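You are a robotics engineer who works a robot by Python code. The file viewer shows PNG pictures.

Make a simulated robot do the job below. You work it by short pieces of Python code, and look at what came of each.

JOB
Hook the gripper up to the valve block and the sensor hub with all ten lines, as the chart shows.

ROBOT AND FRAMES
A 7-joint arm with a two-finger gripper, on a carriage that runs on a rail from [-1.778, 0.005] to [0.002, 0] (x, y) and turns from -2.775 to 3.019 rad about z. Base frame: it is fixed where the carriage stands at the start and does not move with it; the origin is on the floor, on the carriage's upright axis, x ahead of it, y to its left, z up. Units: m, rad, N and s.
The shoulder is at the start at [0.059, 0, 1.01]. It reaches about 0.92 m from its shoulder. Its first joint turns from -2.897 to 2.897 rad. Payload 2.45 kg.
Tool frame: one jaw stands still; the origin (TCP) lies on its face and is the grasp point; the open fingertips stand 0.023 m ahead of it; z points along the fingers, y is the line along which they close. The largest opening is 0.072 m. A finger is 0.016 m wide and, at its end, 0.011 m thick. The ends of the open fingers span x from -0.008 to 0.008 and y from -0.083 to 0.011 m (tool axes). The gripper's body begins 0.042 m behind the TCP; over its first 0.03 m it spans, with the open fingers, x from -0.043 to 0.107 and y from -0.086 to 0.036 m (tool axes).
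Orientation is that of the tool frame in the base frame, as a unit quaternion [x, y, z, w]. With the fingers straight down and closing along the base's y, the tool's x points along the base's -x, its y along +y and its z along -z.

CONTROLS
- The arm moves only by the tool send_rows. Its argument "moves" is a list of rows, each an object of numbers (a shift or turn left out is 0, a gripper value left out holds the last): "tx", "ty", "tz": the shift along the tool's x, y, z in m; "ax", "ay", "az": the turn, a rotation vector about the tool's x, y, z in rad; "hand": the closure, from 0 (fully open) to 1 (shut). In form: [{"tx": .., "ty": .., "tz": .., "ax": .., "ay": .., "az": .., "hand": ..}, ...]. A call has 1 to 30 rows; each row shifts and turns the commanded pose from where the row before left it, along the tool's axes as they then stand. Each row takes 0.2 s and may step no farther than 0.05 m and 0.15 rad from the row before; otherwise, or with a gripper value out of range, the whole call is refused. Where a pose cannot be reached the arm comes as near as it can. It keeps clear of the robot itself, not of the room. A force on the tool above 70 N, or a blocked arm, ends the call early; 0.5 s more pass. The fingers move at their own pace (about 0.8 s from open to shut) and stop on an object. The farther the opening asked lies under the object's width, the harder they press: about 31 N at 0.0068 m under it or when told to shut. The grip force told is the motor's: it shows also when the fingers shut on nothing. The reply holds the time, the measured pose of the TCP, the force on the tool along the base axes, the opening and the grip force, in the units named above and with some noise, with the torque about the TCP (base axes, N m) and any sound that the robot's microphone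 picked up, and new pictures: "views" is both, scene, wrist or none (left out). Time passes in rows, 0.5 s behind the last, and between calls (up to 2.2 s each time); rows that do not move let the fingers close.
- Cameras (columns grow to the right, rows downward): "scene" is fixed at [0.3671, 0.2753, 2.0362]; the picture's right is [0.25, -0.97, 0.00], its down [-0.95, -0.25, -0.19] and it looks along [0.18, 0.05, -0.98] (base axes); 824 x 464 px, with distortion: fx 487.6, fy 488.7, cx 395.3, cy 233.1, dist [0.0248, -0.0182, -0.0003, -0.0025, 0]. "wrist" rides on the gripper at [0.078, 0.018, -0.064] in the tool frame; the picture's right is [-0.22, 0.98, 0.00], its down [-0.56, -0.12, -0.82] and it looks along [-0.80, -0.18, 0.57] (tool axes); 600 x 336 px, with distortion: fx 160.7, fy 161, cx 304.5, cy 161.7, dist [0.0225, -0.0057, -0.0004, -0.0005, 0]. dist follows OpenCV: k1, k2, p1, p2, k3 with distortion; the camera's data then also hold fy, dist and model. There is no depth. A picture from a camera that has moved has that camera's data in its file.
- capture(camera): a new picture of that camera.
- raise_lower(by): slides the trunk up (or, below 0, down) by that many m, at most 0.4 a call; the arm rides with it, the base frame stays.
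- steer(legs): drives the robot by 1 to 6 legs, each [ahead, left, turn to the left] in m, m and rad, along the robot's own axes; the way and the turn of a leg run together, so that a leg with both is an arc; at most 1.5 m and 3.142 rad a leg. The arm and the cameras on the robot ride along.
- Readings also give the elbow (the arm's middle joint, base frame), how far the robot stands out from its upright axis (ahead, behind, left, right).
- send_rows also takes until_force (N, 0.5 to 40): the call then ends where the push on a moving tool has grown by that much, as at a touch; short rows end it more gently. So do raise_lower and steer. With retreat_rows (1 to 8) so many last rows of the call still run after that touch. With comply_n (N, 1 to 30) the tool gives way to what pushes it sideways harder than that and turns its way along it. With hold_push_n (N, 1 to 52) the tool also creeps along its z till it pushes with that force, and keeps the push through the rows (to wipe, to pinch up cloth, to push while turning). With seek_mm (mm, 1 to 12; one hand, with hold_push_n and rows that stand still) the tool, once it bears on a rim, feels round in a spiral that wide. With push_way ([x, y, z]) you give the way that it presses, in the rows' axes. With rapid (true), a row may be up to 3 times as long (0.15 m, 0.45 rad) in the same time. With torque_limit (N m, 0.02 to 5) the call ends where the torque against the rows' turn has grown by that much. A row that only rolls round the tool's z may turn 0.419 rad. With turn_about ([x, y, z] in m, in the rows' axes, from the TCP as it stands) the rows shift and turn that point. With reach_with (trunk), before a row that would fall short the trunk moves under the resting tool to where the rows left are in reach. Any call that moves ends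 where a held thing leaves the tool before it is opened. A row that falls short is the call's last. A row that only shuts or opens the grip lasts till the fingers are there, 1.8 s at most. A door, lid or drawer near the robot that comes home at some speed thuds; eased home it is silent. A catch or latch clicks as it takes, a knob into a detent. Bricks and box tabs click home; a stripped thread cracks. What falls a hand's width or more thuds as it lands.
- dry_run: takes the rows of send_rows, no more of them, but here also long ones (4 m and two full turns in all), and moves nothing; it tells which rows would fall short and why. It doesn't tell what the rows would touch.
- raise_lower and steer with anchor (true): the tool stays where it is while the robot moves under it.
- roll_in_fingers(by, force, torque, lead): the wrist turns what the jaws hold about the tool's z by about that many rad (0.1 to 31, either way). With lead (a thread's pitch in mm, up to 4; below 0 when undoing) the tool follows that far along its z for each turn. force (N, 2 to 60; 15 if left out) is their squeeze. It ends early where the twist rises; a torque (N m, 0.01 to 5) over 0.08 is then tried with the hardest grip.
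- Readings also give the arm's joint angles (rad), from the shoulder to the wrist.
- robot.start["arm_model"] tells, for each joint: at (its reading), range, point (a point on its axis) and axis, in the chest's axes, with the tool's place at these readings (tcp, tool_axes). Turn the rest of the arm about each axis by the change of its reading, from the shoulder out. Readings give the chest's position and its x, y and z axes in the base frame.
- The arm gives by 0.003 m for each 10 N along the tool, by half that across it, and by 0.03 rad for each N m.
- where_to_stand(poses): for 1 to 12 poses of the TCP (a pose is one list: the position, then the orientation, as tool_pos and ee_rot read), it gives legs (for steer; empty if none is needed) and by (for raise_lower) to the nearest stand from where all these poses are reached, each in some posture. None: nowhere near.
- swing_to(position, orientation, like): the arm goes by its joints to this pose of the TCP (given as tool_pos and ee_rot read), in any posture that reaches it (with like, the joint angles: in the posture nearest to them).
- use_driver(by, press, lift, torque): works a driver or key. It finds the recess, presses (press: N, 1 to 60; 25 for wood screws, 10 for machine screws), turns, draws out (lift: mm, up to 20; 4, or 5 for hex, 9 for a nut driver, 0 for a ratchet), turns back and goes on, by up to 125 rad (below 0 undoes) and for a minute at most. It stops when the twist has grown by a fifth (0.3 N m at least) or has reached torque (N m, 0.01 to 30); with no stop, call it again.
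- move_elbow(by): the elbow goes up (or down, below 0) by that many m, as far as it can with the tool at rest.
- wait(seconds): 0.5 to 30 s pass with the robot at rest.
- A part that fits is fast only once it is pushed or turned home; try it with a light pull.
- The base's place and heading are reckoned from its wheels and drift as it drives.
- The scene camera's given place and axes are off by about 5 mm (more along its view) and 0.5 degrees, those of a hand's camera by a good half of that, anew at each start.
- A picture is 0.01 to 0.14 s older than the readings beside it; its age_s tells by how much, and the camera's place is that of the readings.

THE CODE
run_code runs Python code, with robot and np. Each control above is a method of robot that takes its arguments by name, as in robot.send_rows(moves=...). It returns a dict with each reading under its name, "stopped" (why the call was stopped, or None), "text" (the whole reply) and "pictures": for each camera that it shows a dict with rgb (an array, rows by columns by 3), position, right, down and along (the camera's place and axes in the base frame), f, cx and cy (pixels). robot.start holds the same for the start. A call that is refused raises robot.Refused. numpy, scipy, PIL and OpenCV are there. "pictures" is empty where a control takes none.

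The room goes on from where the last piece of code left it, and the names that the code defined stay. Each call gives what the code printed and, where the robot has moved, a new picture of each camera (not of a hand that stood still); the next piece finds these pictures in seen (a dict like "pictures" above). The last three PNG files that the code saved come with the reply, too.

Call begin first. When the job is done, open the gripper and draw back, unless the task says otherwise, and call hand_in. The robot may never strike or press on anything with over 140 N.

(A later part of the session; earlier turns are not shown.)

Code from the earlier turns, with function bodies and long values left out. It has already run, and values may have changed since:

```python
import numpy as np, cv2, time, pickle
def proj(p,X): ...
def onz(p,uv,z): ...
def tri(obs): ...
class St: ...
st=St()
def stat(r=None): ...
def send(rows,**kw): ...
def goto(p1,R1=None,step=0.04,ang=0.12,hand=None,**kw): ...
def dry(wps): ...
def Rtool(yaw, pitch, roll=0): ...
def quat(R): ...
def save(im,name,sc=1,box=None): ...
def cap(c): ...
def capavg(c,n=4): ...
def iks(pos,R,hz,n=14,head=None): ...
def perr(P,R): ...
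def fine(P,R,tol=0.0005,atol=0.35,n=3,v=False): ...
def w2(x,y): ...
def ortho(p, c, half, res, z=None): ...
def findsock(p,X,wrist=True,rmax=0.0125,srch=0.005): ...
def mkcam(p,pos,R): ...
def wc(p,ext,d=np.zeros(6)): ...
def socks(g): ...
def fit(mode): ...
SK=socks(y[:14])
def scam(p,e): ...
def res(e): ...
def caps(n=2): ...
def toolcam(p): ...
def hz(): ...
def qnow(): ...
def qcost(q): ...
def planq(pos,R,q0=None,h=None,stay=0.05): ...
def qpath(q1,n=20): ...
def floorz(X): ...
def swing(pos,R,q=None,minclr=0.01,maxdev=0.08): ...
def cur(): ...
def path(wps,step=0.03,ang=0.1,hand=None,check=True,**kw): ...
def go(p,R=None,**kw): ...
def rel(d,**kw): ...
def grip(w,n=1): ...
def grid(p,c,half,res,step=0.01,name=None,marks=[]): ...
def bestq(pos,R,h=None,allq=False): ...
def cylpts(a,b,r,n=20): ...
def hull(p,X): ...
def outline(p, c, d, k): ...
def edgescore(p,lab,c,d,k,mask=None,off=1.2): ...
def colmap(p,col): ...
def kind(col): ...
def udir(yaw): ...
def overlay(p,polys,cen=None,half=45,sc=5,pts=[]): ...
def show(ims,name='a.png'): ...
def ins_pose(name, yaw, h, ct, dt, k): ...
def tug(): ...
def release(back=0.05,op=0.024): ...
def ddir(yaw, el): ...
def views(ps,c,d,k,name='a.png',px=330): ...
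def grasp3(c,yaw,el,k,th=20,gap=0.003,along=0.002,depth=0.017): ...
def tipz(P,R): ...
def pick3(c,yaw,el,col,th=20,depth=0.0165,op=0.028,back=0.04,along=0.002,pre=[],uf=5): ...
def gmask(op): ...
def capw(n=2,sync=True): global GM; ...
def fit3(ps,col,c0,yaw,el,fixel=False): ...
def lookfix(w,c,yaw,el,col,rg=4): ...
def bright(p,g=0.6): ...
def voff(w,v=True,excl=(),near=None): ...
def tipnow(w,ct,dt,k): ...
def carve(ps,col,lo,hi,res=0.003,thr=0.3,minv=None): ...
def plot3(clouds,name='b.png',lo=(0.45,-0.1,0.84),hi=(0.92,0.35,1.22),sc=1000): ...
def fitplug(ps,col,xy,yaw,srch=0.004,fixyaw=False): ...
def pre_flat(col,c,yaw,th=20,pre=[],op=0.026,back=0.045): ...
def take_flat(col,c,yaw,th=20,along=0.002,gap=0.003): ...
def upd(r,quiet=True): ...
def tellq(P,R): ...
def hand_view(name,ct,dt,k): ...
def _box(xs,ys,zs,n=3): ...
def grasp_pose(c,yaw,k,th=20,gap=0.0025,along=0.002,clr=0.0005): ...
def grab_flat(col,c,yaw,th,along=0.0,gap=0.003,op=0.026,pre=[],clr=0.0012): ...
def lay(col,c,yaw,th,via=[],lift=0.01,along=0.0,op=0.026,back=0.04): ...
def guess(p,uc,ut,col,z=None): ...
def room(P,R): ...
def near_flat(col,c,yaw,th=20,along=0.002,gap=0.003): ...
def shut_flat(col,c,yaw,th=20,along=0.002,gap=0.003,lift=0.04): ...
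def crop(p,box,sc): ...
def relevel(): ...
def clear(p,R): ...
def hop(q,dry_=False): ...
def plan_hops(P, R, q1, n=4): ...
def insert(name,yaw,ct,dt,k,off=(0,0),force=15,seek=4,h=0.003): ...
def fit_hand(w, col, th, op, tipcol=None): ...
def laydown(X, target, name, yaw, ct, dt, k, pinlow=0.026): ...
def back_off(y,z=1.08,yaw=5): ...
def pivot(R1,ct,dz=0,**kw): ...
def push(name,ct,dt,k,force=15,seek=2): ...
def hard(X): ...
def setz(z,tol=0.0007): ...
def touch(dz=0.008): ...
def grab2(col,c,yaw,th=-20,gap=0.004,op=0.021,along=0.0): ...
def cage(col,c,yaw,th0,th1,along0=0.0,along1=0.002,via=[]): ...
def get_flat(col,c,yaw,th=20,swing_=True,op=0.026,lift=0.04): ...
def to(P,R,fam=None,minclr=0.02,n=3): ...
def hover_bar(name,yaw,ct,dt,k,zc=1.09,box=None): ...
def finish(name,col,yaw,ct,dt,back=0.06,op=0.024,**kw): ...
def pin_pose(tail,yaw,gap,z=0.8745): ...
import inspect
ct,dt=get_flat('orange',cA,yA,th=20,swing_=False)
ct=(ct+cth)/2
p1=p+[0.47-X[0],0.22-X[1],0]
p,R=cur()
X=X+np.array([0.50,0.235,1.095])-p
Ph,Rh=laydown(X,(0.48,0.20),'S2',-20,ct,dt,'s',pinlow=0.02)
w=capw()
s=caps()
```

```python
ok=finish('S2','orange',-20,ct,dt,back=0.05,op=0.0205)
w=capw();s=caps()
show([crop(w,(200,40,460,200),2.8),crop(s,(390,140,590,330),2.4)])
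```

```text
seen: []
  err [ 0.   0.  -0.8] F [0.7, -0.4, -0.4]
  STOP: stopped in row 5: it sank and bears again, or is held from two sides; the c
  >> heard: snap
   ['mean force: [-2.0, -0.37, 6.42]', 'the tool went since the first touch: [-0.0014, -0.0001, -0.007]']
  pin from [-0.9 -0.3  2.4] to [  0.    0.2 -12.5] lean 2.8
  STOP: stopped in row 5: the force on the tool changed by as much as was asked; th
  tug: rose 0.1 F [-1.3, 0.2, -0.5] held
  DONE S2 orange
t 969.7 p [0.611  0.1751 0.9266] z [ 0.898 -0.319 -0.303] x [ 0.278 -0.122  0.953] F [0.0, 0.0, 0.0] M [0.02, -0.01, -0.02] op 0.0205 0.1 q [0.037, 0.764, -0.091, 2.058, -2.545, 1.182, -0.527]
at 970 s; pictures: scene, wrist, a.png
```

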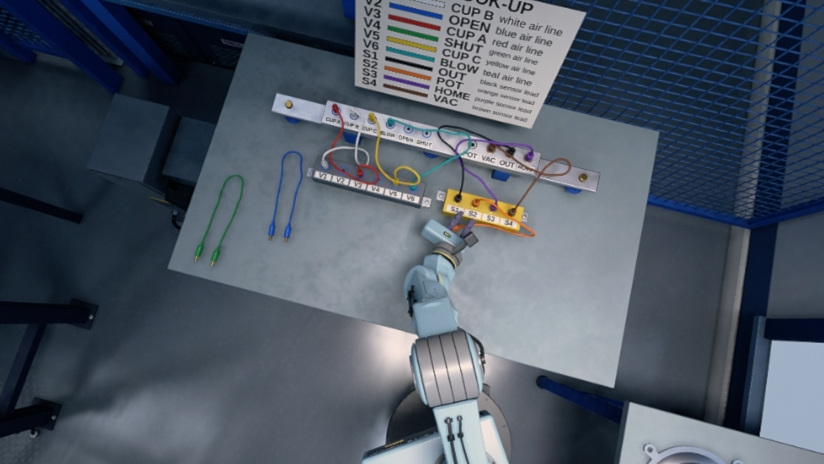

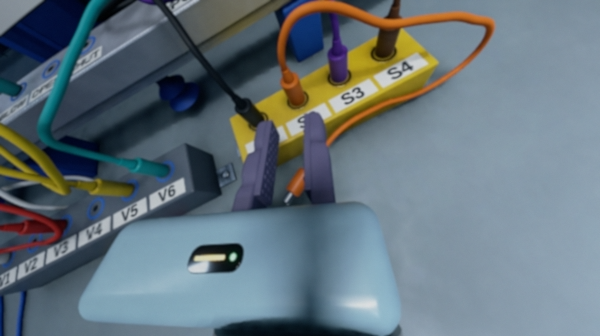

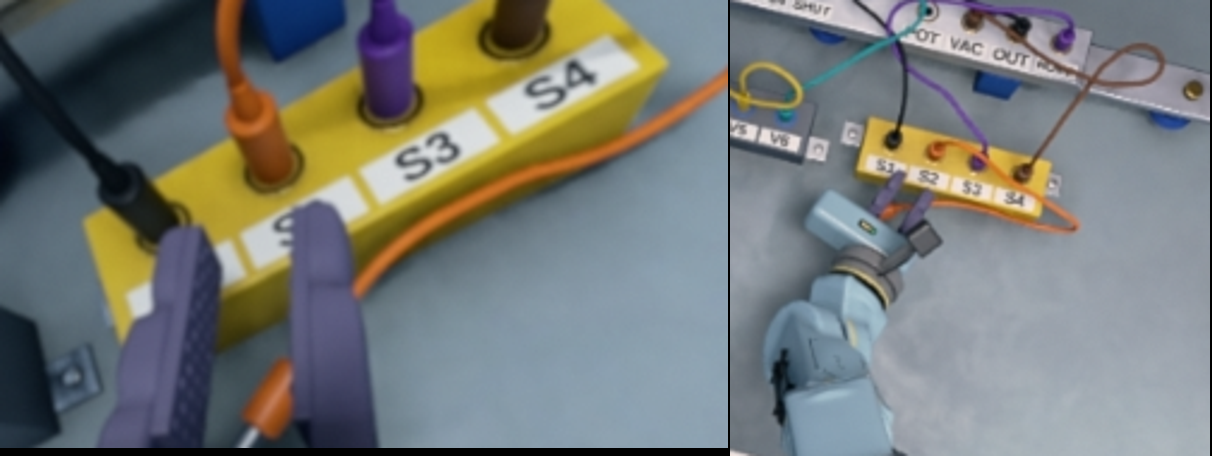

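```python
p,R=cur()
path([(p+[-0.02,0.01,0.05],R),((0.53,0.30,1.02),Rtool(-10,25))],step=0.02,until_force=6)
stat();w=capw();s=caps(3)
show([grid(s,(0.62,0.16,0.857),0.13,0.0004,0.02),crop(w,(260,60,520,240),3)])
```

```text
t 977.8 p [0.5294 0.3005 1.0202] z [ 0.893 -0.156 -0.423] x [ 0.417 -0.071  0.906] F [-0.4, -0.7, -0.3] M [0.01, -0.03, 0.0] op 0.0205 0.1 q [-0.164, 0.494, 0.016, 2.073, -2.149, 1.016, -0.885]
at 978 s; pictures: scene, wrist, a.png
```

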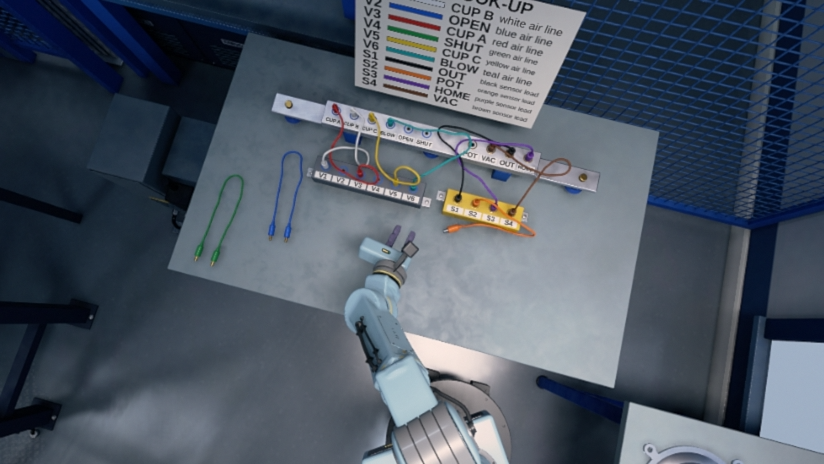

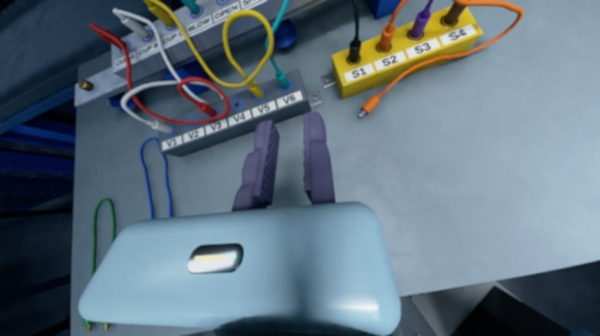

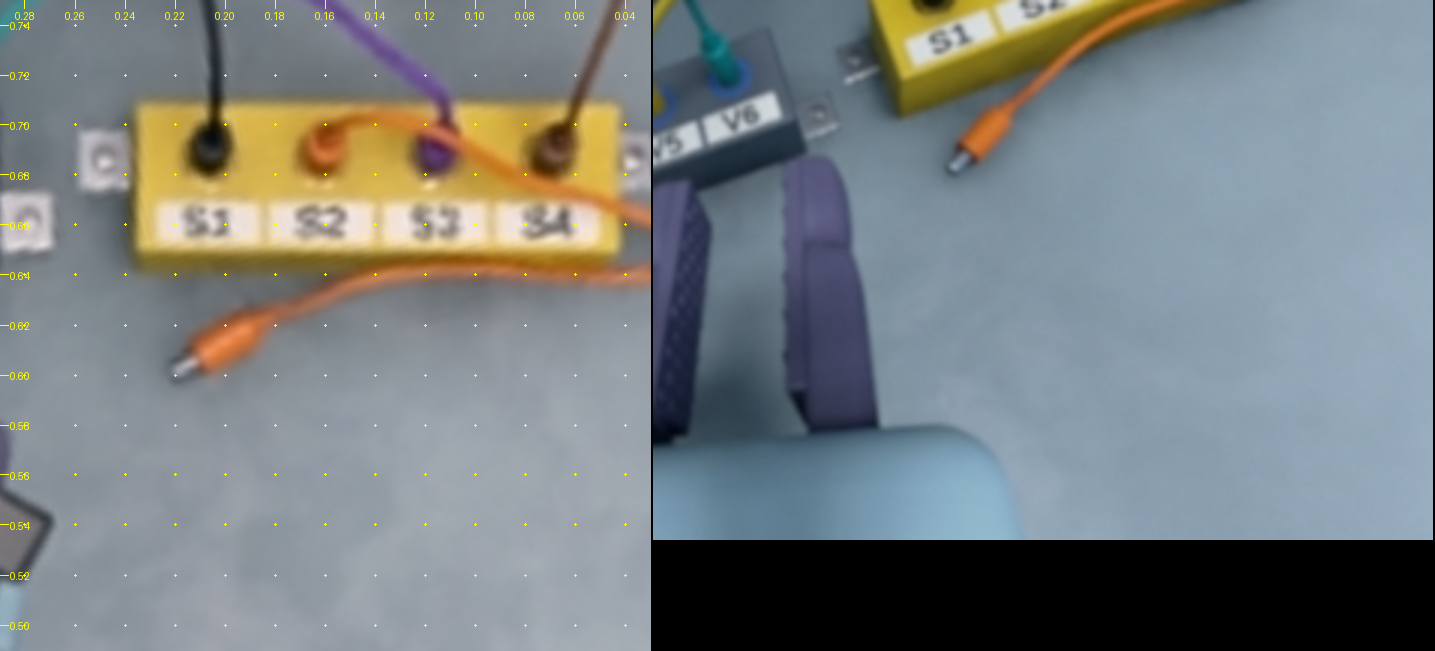

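```python
c,yw,sc=fitplug([s,w],'orange',(0.612,0.202),-60);print(c,yw,sc)
show(views([s,w],c,ddir(yw,0),'s',None))
for th in (-10,-20,-30,-40):
    Pg,Rg=grasp_pose(c,yw,'s',th,gap=0.004,along=0);print(th,Pg.round(3),[(round(c_,2),q.round(2)) for c_,q in bestq(Pg,Rg,allq=True)],room(Pg,Rg))
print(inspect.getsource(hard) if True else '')
```

```text
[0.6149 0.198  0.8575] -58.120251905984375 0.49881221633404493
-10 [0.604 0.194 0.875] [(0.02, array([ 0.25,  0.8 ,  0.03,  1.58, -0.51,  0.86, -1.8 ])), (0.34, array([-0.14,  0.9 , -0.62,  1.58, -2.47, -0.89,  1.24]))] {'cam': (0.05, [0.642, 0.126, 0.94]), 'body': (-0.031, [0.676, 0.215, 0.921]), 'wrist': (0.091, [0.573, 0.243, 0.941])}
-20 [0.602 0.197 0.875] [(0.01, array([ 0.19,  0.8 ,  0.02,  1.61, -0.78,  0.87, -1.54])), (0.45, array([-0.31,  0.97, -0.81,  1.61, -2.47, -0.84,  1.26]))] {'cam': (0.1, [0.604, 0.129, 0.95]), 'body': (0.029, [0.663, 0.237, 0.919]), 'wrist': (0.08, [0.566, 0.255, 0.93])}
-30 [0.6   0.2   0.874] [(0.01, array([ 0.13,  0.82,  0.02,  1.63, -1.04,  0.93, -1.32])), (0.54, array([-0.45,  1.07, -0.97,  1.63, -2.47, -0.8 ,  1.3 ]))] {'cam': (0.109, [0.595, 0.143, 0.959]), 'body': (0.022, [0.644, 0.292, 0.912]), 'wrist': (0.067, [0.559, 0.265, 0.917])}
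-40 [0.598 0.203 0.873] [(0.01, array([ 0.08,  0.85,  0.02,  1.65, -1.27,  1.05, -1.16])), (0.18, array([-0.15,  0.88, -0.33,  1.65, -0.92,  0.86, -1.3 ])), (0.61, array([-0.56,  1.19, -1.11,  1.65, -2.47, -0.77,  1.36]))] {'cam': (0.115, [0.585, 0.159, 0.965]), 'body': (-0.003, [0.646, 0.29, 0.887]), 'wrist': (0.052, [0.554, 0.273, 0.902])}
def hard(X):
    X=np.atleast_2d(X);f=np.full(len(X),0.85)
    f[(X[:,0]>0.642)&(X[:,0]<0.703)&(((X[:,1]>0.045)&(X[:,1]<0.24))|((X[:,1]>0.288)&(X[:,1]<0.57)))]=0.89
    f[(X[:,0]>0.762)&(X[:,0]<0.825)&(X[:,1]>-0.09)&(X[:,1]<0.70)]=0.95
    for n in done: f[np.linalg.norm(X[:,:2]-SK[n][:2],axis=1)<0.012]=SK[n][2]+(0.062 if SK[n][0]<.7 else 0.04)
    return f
at 978 s; pictures: a.png
```

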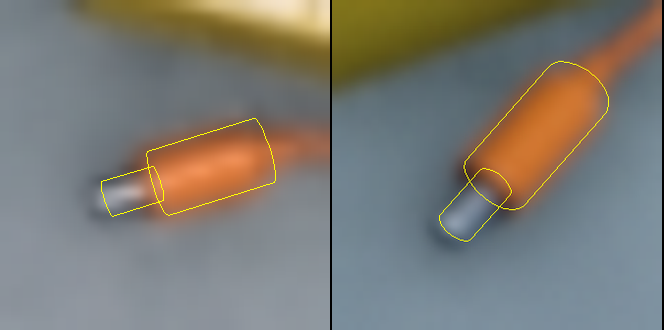

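```python
c=c-udir(yw)*0.002;th=-25
Pg,Rg=grasp_pose(c,yw,'s',th,gap=0.003,along=0);print(room(Pg,Rg))
wps=[(Pg-Rg[:,2]*0.09,Rg),(Pg-Rg[:,2]*0.045,Rg)]
print(dry(wps+[(Pg,Rg)]))
path(wps,step=0.02,hand=1-0.021/0.072,until_force=5);stat()
w=capw();c2,y2,sc=fitplug([w],'orange',c[:2],yw);print((c2-c)*1e3,y2,sc)
show(views([w],c,ddir(yw,0),'s',None)+views([w],c2,ddir(y2,0),'s',None))
```

```text
{'cam': (0.105, [0.599, 0.138, 0.955]), 'body': (0.027, [0.647, 0.289, 0.917]), 'wrist': (0.074, [0.562, 0.262, 0.924])}
every row is in reach
t 984.3 p [0.5925 0.2169 0.9155] z [ 0.231 -0.356 -0.906] x [ 0.475 -0.771  0.424] F [-0.7, -0.3, -1.2] M [0.04, 0.04, -0.04] op 0.0205 0.0 q [0.258, 0.757, 0.223, 1.611, -1.068, 1.063, -1.401]
[-1.7099  1.5356  0.    ] -59.09469332816559 0.5575526025146246
at 984 s; pictures: scene, wrist, a.png
```

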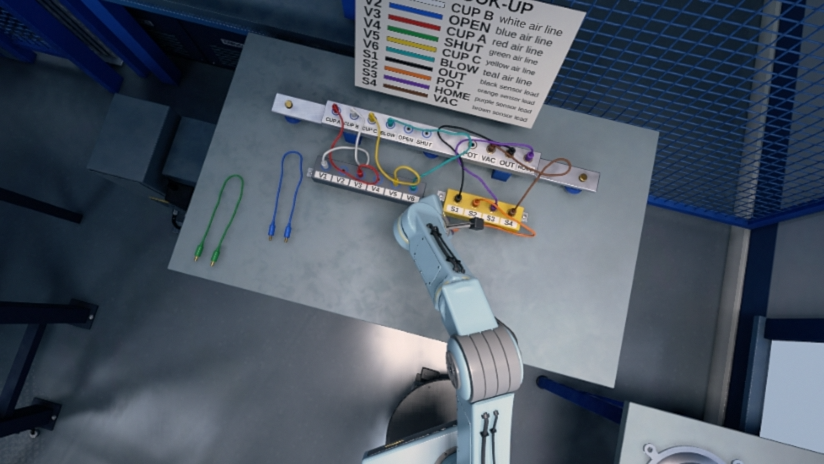

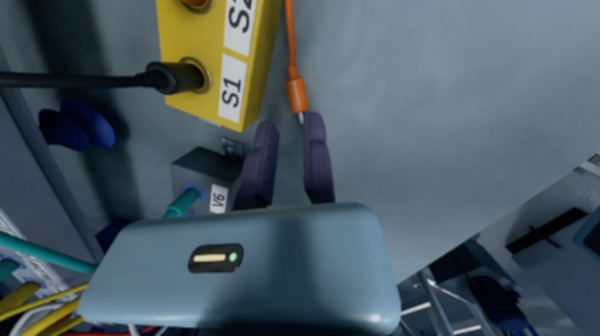

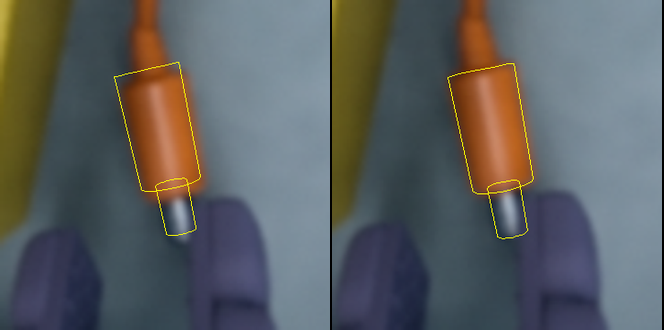

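```python
c=c2;yw=-60
ims=grab2('orange',c,yw,th=-25,gap=0.003,op=0.021)
rel([-0.004,0,0.008]);stat();w=capw()
show(ims+[crop(w,(240,60,360,180),2.75)])
```

```text
STOP: stopped in row 8: the force on the tool changed by as much as was asked; th
  touch at 0.8743 tips 0.85 True
  op 0.0143
t 990.3 p [0.5956 0.2035 0.8842] z [ 0.209 -0.367 -0.906] x [ 0.452 -0.786  0.423] F [0.8, 0.0, 0.3] M [-0.01, 0.01, 0.01] op 0.0143 31.1 q [0.265, 0.808, 0.201, 1.618, -1.07, 1.016, -1.344]
at 990 s; pictures: scene, wrist, a.png
```

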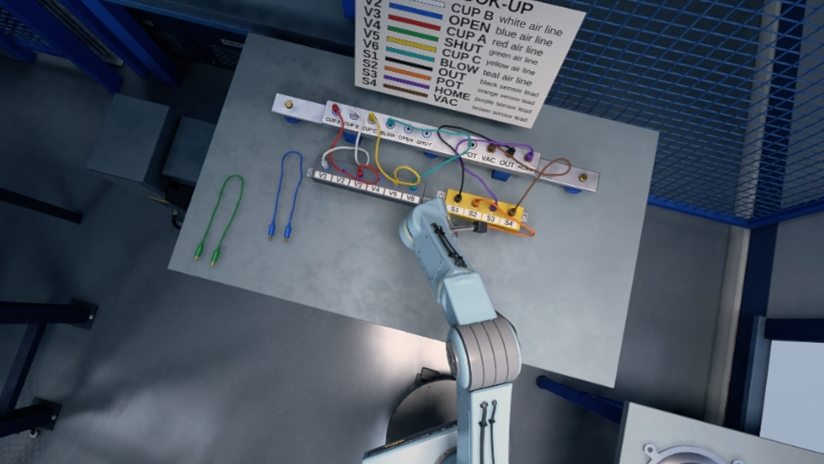

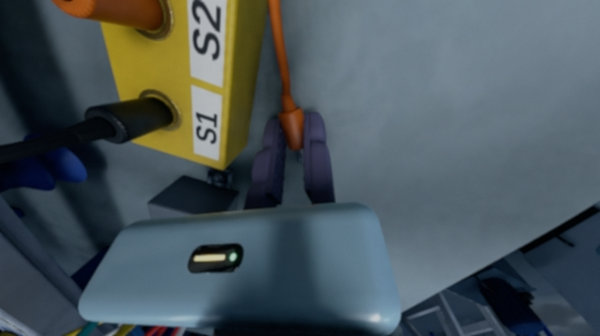

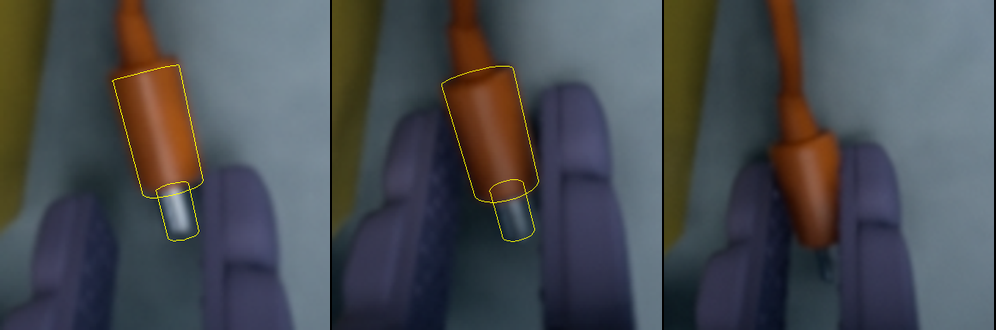

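```python
cl=np.array([0.50,0.16,0.8575]);yl=-8
Pv,Rv=grasp_pose((0.555,0.185,0),-45,'s',-25,gap=0,along=0)
P,R=grasp_pose(cl,yl,'s',-25,gap=0,along=0,clr=0.0015)
print(dry([(Pv+[0,0,0.012],Rv),(P+[0,0,0.01],R),(P,R)]))
path([(Pv+[0,0,0.012],Rv),(P+[0,0,0.01],R)],step=0.012);capw()
go(P,R,step=0.005,until_force=4);upd(robot.wait(seconds=2));grip(0.02);p,R=cur();rel(R[:,1]*0.002);upd(robot.wait(seconds=2));stat()
w=capw();s=caps()
show(views([w],cl,ddir(yl,0),'s',None)+[crop(s,(410,170,570,310),3)])
```

```text
every row is in reach
t 999.5 p [0.4907 0.1524 0.8761] z [ 0.421 -0.055 -0.905] x [ 0.898 -0.119  0.424] F [0.0, -0.7, 0.6] M [0.02, -0.01, 0.01] op 0.0195 0.0 q [0.333, 0.555, 0.126, 2.26, -1.916, 0.312, -0.958]
at 1000 s; pictures: scene, wrist, a.png
```

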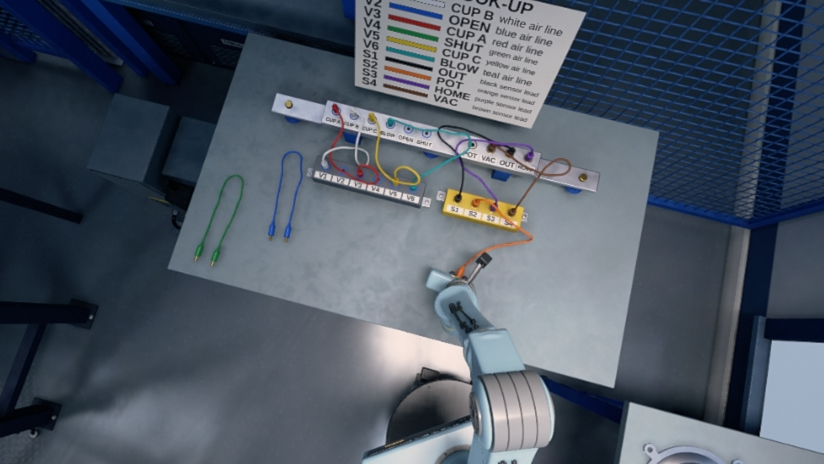

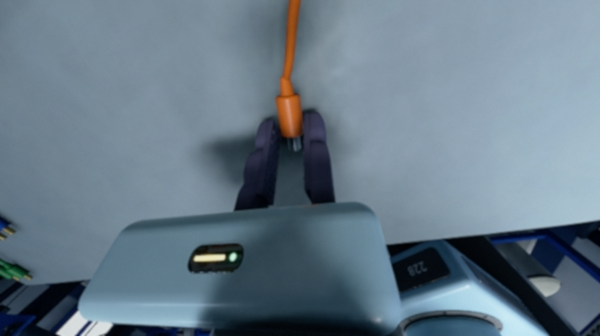

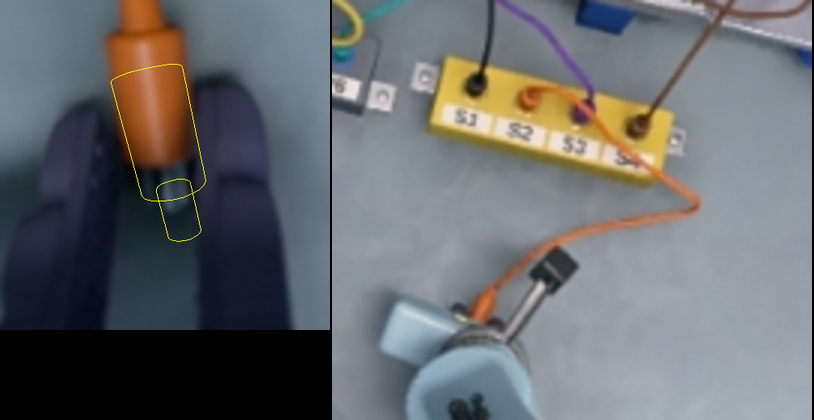

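```python
c1,y1,sc=fitplug([w],'orange',cl[:2]+udir(yl)[:2]*0.006,yl);print(c1,y1,sc)
upd(robot.wait(seconds=6));w=capw()
c2,y2,sc=fitplug([w],'orange',c1[:2],y1);print(c2,y2,sc)
show(views([w],c2,ddir(y2,0),'s',None))
Pg,Rg=grasp_pose(c2,y2,'s',20);print(room(Pg,Rg),[(round(c_,2),q.round(2)) for c_,q in bestq(Pg,Rg,allq=True)])
```

```text
[0.5075 0.1591 0.8575] -16.402291742631057 0.5352301092004567
[0.5075 0.1591 0.8575] -16.31394835994316 0.5363035386516175
{'cam': (0.042, [0.608, 0.116, 0.892]), 'body': (0.055, [0.576, 0.218, 0.905]), 'wrist': (0.08, [0.578, 0.128, 0.93])} [(0.13, array([ 0.23,  0.76, -0.23,  1.74, -2.46, -1.18,  0.51])), (0.47, array([ 0.91,  0.92,  0.82,  1.74, -0.83,  1.24, -2.54]))]
at 1006 s; pictures: scene, wrist, a.png
```

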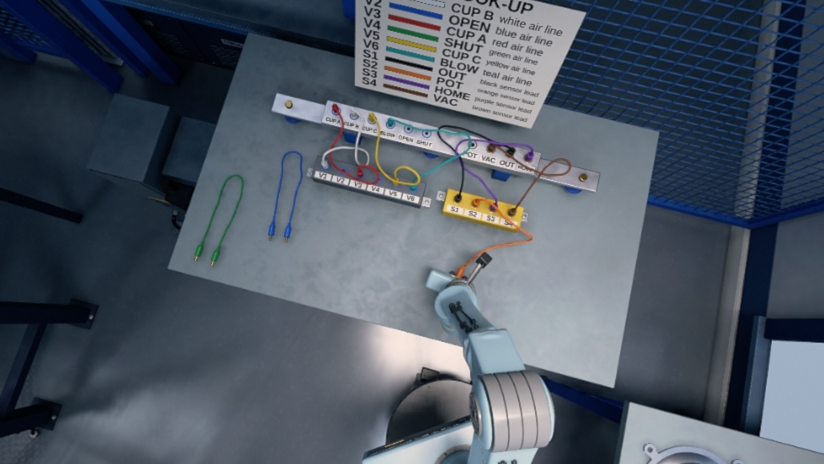

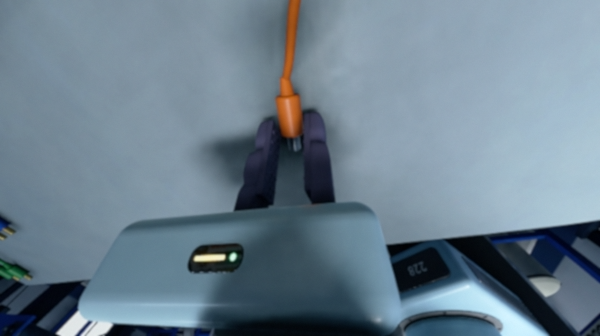

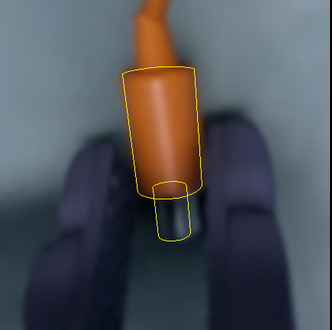

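```python
release(0.06,0.028);w=capw();s=caps()
c3,y3,sc=fitplug([w],'orange',c2[:2],y2);print(c3,y3,sc)
Pg,Rg=grasp_pose(c3,y3,'s',20)
to(Pg+[0,0,0.09]-udir(y3)*0.02,Rtool(y3,100),'neg',n=4);stat()
w=capw();s=caps();c4,y4,sc=fitplug([w],'orange',c3[:2],y3);print(c4,y4,sc)
show(views([w],c4,ddir(y4,0),'s',None)+[crop(s,(410,170,570,310),3)])
```

```text
[0.5088 0.158  0.8575] -13.295850997869362 0.5202151261270046
t 1013.3 p [0.4951 0.1504 0.966 ] z [-0.17   0.04  -0.985] x [ 0.958 -0.226 -0.175] F [-0.6, -0.2, 0.1] M [0.02, 0.0, -0.02] op 0.0277 0.0 q [-0.007, 0.555, -0.487, 1.841, -2.449, -1.175, 0.457]
[0.5086 0.1593 0.8575] -12.605649127478594 0.5709024421870709
at 1013 s; pictures: scene, wrist, a.png
```

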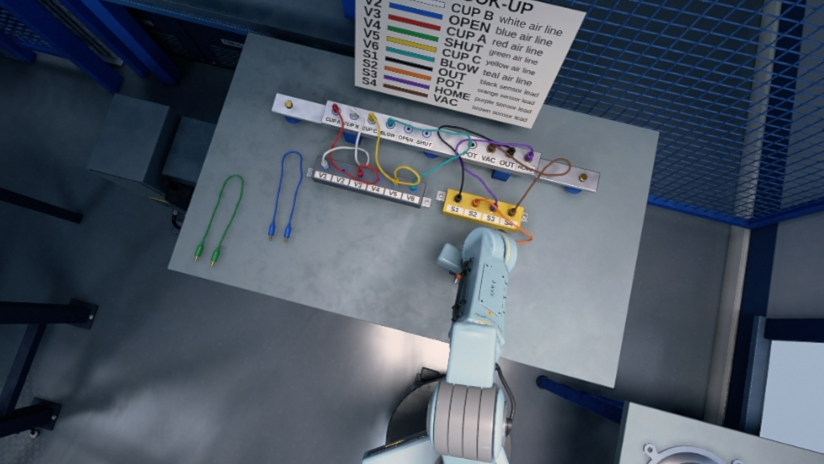

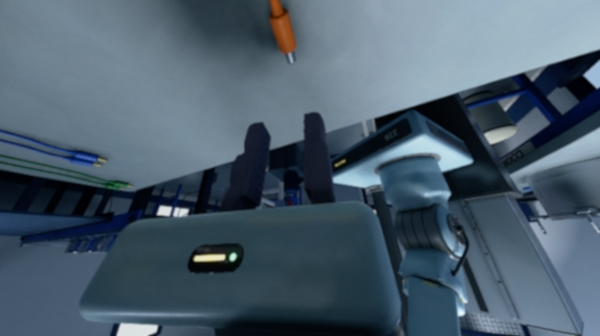

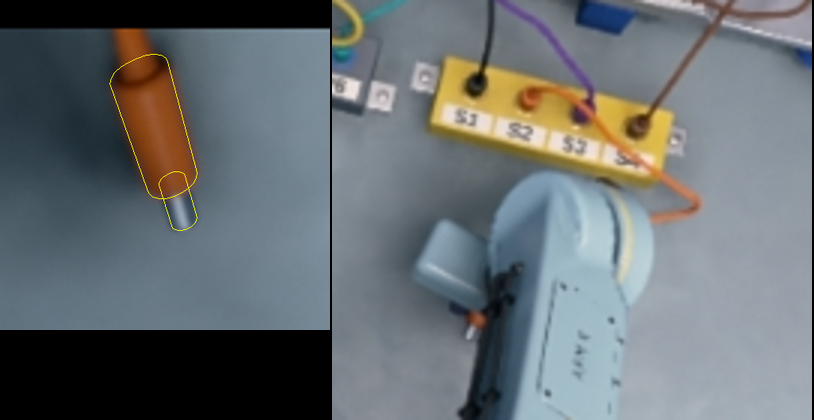

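```python
ct,dt=get_flat('orange',c4,-14,th=21,swing_=False,op=0.028)
stat()
```

```text
wrist fit [-1.3  0.1  0. ] 0.5 0.55
  near fit [-0.5 -1.4  0. ] 0.5 0.48
  STOP: stopped in row 7: the force on the tool changed by as much as was asked; th
  touch dz 1.0
  op 0.0146 0.0146 ct [-0.0019 -0.0073  0.0188]
t 1020.6 p [0.5135 0.1486 0.9141] z [-0.344  0.088 -0.935] x [ 0.907 -0.228 -0.355] F [0.3, 0.4, 1.1] M [0.02, -0.03, -0.03] op 0.0146 30.6 q [0.119, 0.73, -0.401, 1.709, -2.334, -1.349, 0.473]
at 1021 s; pictures: scene, wrist, a.png
```

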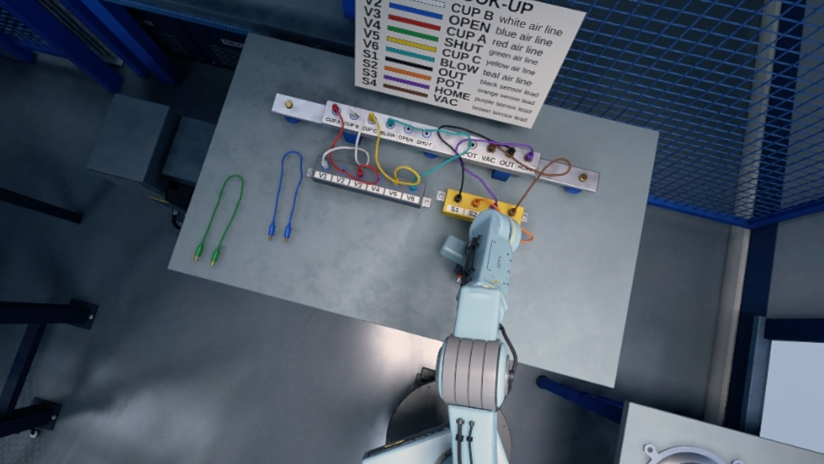

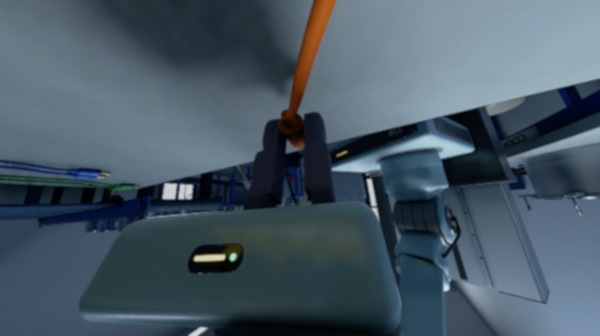

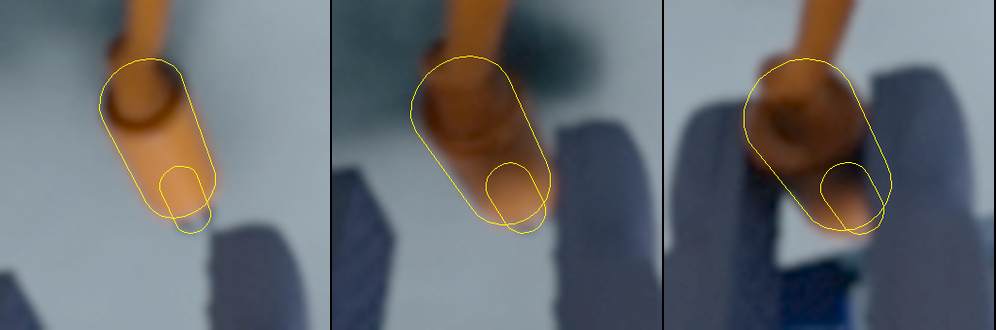

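```python
rel([0,0,0.06])
to((0.58,0.19,1.07),Rtool(-12,21),'pos',n=6)
upd(robot.wait(seconds=2));stat();w=capw();s=caps(3)
show([crop(w,(170,20,430,180),3),crop(s,(400,100,580,280),3)])
```

```text
t 1031.9 p [0.5801 0.19   1.0713] z [ 0.913 -0.191 -0.359] x [ 0.352 -0.074  0.933] F [-0.4, 0.2, 0.2] M [0.0, 0.01, 0.0] op 0.0146 30.7 q [0.063, 0.38, -0.031, 2.117, -2.347, 0.883, -0.806]
at 1032 s; pictures: scene, wrist, a.png
```

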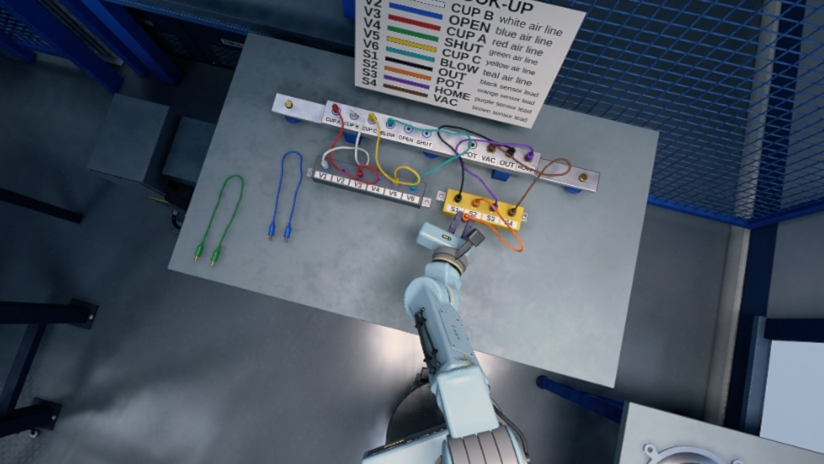

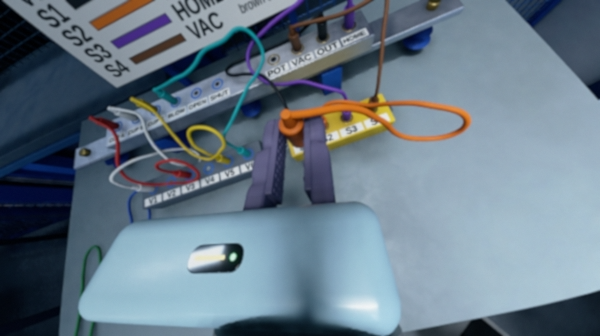

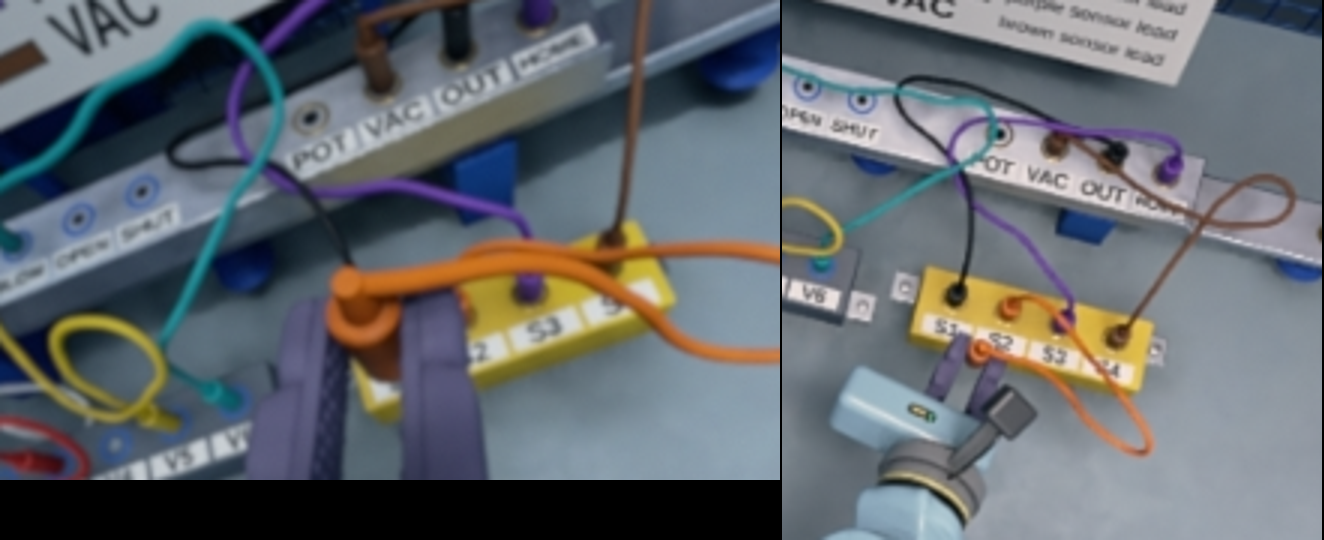

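```python
def S_(x,y): return (400+(x-782)/3,100+y/3)
def W_(x,y): return (170+x/3,20+y/3)
def tri2(us,uw): return tri([(s,us),(w,uw)])
for nm,a,b in [('teal tip',S_(995,125),W_(275,85)),('teal back',S_(965,99),W_(205,25)),('purple left',S_(954,145),W_(235,115))]:
    print(nm,tri2(a,b))
for yaw in (-25,-18,-10,0):
    P,R=ins_pose('POT',yaw,-0.013,ct,dt,'s');print(yaw,P.round(3),room(P,R))
```

```text
teal tip (array([0.7908, 0.2152, 0.9803]), [array([-0.6,  0. ]), array([ 0.7, -0.7])])
teal back (array([0.7936, 0.2373, 1.0127]), [array([ 2. , -0.2]), array([-2.3,  2.5])])
purple left (array([0.7639, 0.2384, 0.9936]), [array([ 1.1, -0.2]), array([-1.1,  1.3])])
-25 [0.779 0.209 0.97 ] {'cam': (0.121, [0.764, 0.212, 1.071]), 'body': (0.009, [0.771, 0.307, 0.959]), 'wrist': (0.024, [0.682, 0.214, 0.976])}
-18 [0.78  0.207 0.97 ] {'cam': (0.121, [0.764, 0.208, 1.071]), 'body': (0.022, [0.764, 0.302, 0.972]), 'wrist': (0.015, [0.682, 0.21, 0.967])}
-10 [0.78  0.204 0.97 ] {'cam': (0.121, [0.764, 0.203, 1.071]), 'body': (0.061, [0.766, 0.294, 1.011]), 'wrist': (0.009, [0.682, 0.207, 0.961])}
0 [0.781 0.201 0.97 ] {'cam': (0.114, [0.763, 0.166, 1.064]), 'body': (0.081, [0.701, 0.233, 0.971]), 'wrist': (0.007, [0.684, 0.201, 0.959])}
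at 1032 s; pictures: none, as the robot has not moved
```

```python
yaw=-18
Ph,Rh=ins_pose('POT',yaw,0.010,ct,dt,'s')
wps=[(np.array([0.66,0.18,1.08]),Rh),(Ph+[-0.04,-0.03,0.05],Rh),(Ph+[-0.035,-0.028,0.002],Rh),(Ph+[-0.015,-0.012,0],Rh),(Ph,Rh)]
print(dry(wps+[ins_pose('POT',yaw,-0.015,ct,dt,'s')]))
path(wps[:3],step=0.015,until_force=6);stat();w1=capw()
if not st.last.get('stopped'): path(wps[3:],step=0.008,until_force=5)
stat();w=capw();s=caps();u=proj(s,SK['POT']).astype(int)
show([crop(w1,(170,50,430,210),2.2),crop(w,(170,50,430,210),2.2),crop(s,(u[0]-70,u[1]-35,u[0]+80,u[1]+95),2.7)])
```

```text
every row is in reach
t 1041.0 p [0.7437 0.1774 0.9964] z [ 0.888 -0.287 -0.36 ] x [ 0.341 -0.114  0.933] F [0.5, 0.3, 0.0] M [0.03, -0.01, -0.03] op 0.0146 31.1 q [0.175, 0.792, -0.072, 1.585, -2.213, 0.768, -0.899]
t 1043.3 p [0.7808 0.2069 0.9928] z [ 0.89  -0.29  -0.352] x [ 0.335 -0.107  0.936] F [-2.3, -2.5, 0.5] M [0.0, 0.02, -0.06] op 0.0146 30.5 q [0.152, 0.892, -0.075, 1.375, -2.042, 0.744, -1.077]
at 1043 s; pictures: scene, wrist, a.png
```

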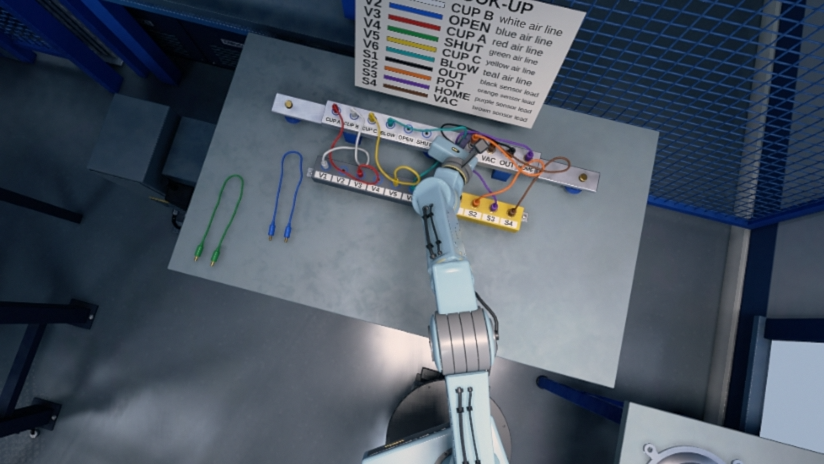

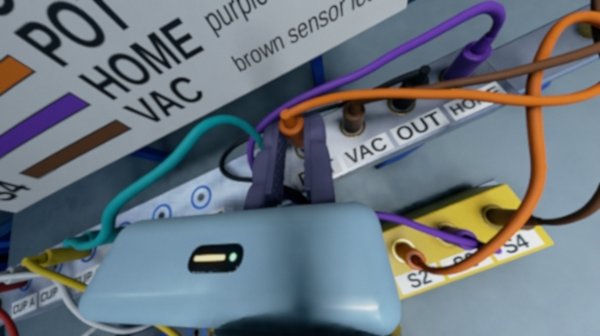

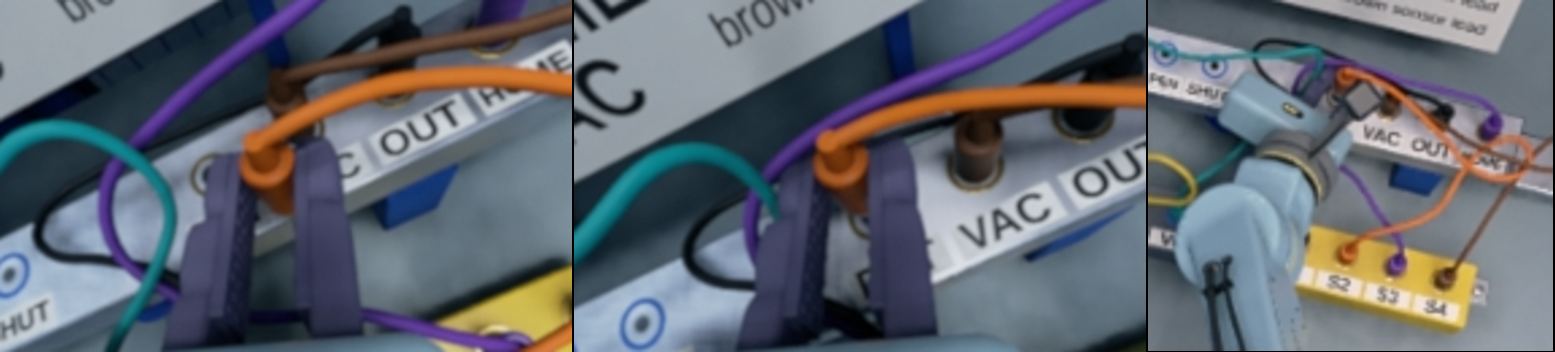

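```python
r=upd(robot.wait(seconds=1.5));stat();w=capw()
show([crop(w,(220,80,380,220),5)])
```

```text
t 1044.9 p [0.7809 0.2069 0.9927] z [ 0.89  -0.292 -0.352] x [ 0.335 -0.106  0.936] F [-0.1, -0.8, -0.9] M [0.0, -0.02, -0.04] op 0.0146 31.1 q [0.152, 0.892, -0.075, 1.375, -2.042, 0.744, -1.075]
at 1045 s; pictures: scene, wrist, a.png
```

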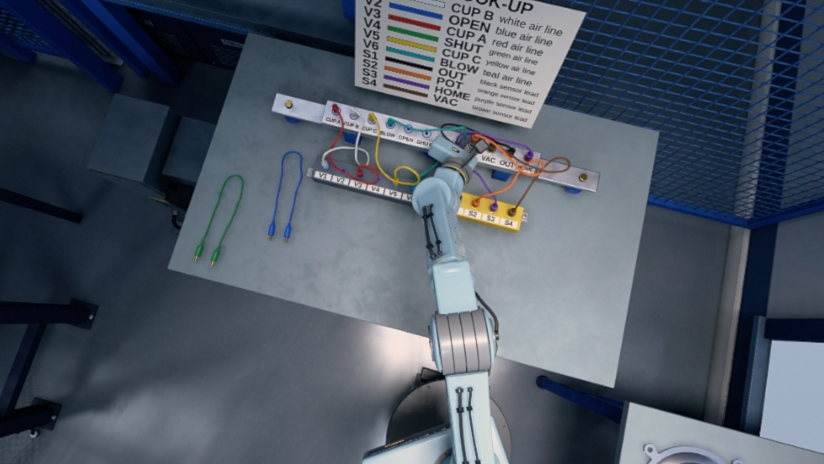

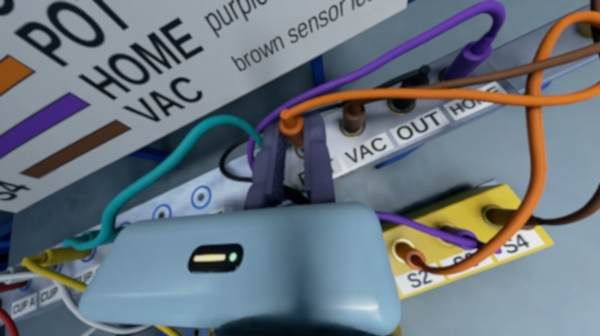

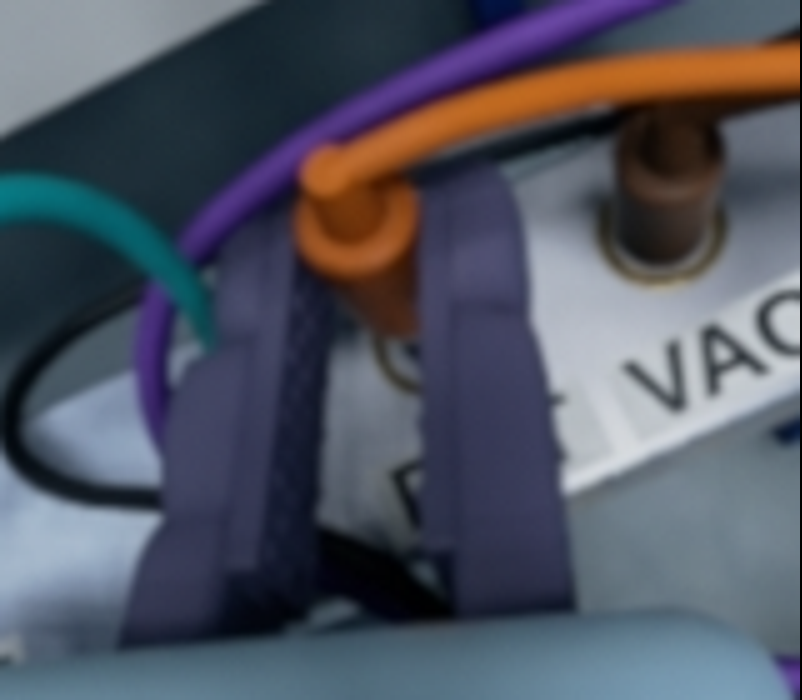

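```python
ok=finish('POT','orange',-18,ct,dt,back=0.05,op=0.022)
w=capw(); s=caps()
show([crop(w,(170,30,430,190),2.8),crop(s,(u[0]-70,u[1]-35,u[0]+80,u[1]+65),4.5)])
```

```text
seen: [('SHUT', [-0.4, -0.6])]
  err [-1.1  0.1 -0.4] F [-0.4, -2.2, -0.5]
  STOP: stopped in row 5: it sank and bears again, or is held from two sides; the c
  >> heard: snap
   ['mean force: [-0.23, -1.36, 8.06]', 'the tool went since the first touch: [-0.0011, -0.0004, -0.0094]']
  pin from [-0.1 -0.1  2.6] to [  0.9  -0.3 -11.6] lean 2.7
  STOP: stopped in row 6: the force on the tool changed by as much as was asked; th
  tug: rose 0.2 F [-2.8, -1.3, -0.3] held
  DONE POT orange
t 1054.7 p [0.7332 0.2177 0.9857] z [ 0.903 -0.288 -0.318] x [ 0.297 -0.116  0.948] F [0.3, -0.6, 0.2] M [-0.01, 0.01, -0.02] op 0.0215 0.1 q [0.077, 0.827, -0.11, 1.571, -2.211, 0.845, -0.864]
at 1055 s; pictures: scene, wrist, a.png
```

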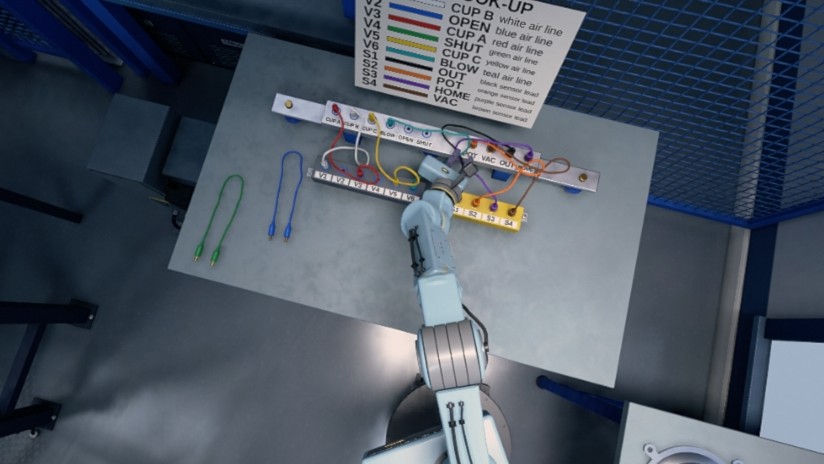

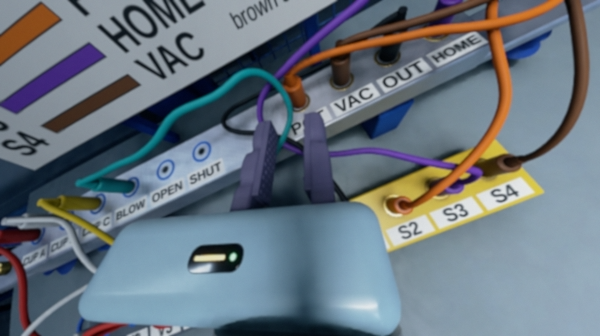

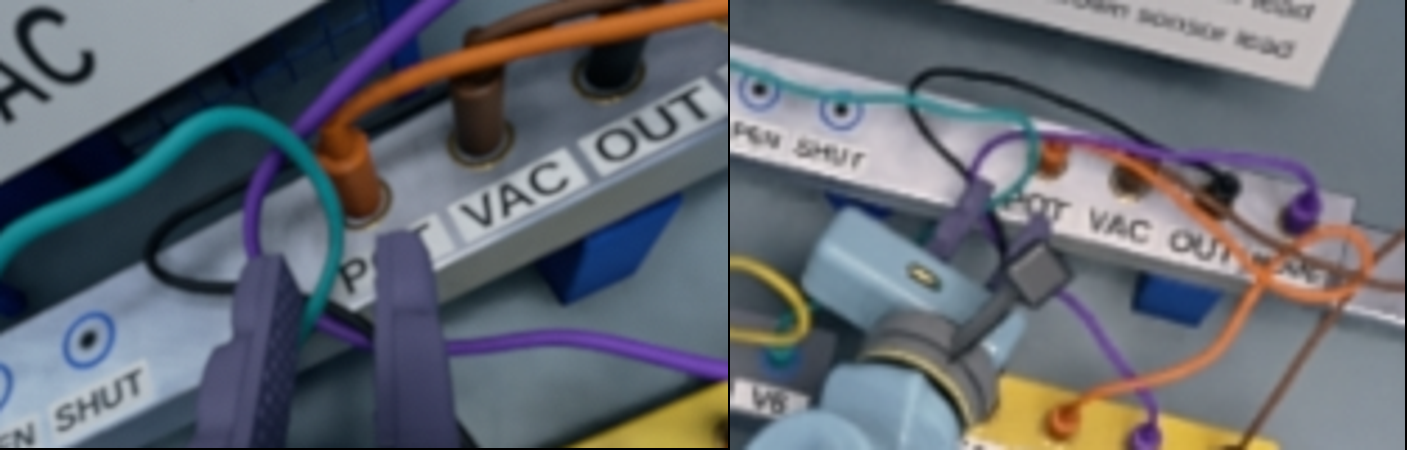

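```python
back_off(0.24,z=1.08,yaw=-12)
path([((0.57,0.36,1.03),Rtool(-5,25)),((0.58,0.44,0.98),Rtool(0,25))],step=0.02,until_force=6);stat()
w=capw(); s=caps(3)
show([crop(w,(150,20,430,190),3),crop(s,(300,95,440,215),4.5)])
```

```text
t 1073.0 p [0.5794 0.4384 0.9843] z [ 0.907 -0.001 -0.421] x [ 0.421 -0.002  0.907] F [0.0, -0.3, 0.3] M [0.01, -0.02, 0.01] op 0.0215 0.1 q [-0.246, 0.752, 0.028, 1.676, -2.086, 0.918, -1.018]
at 1073 s; pictures: scene, wrist, a.png
```

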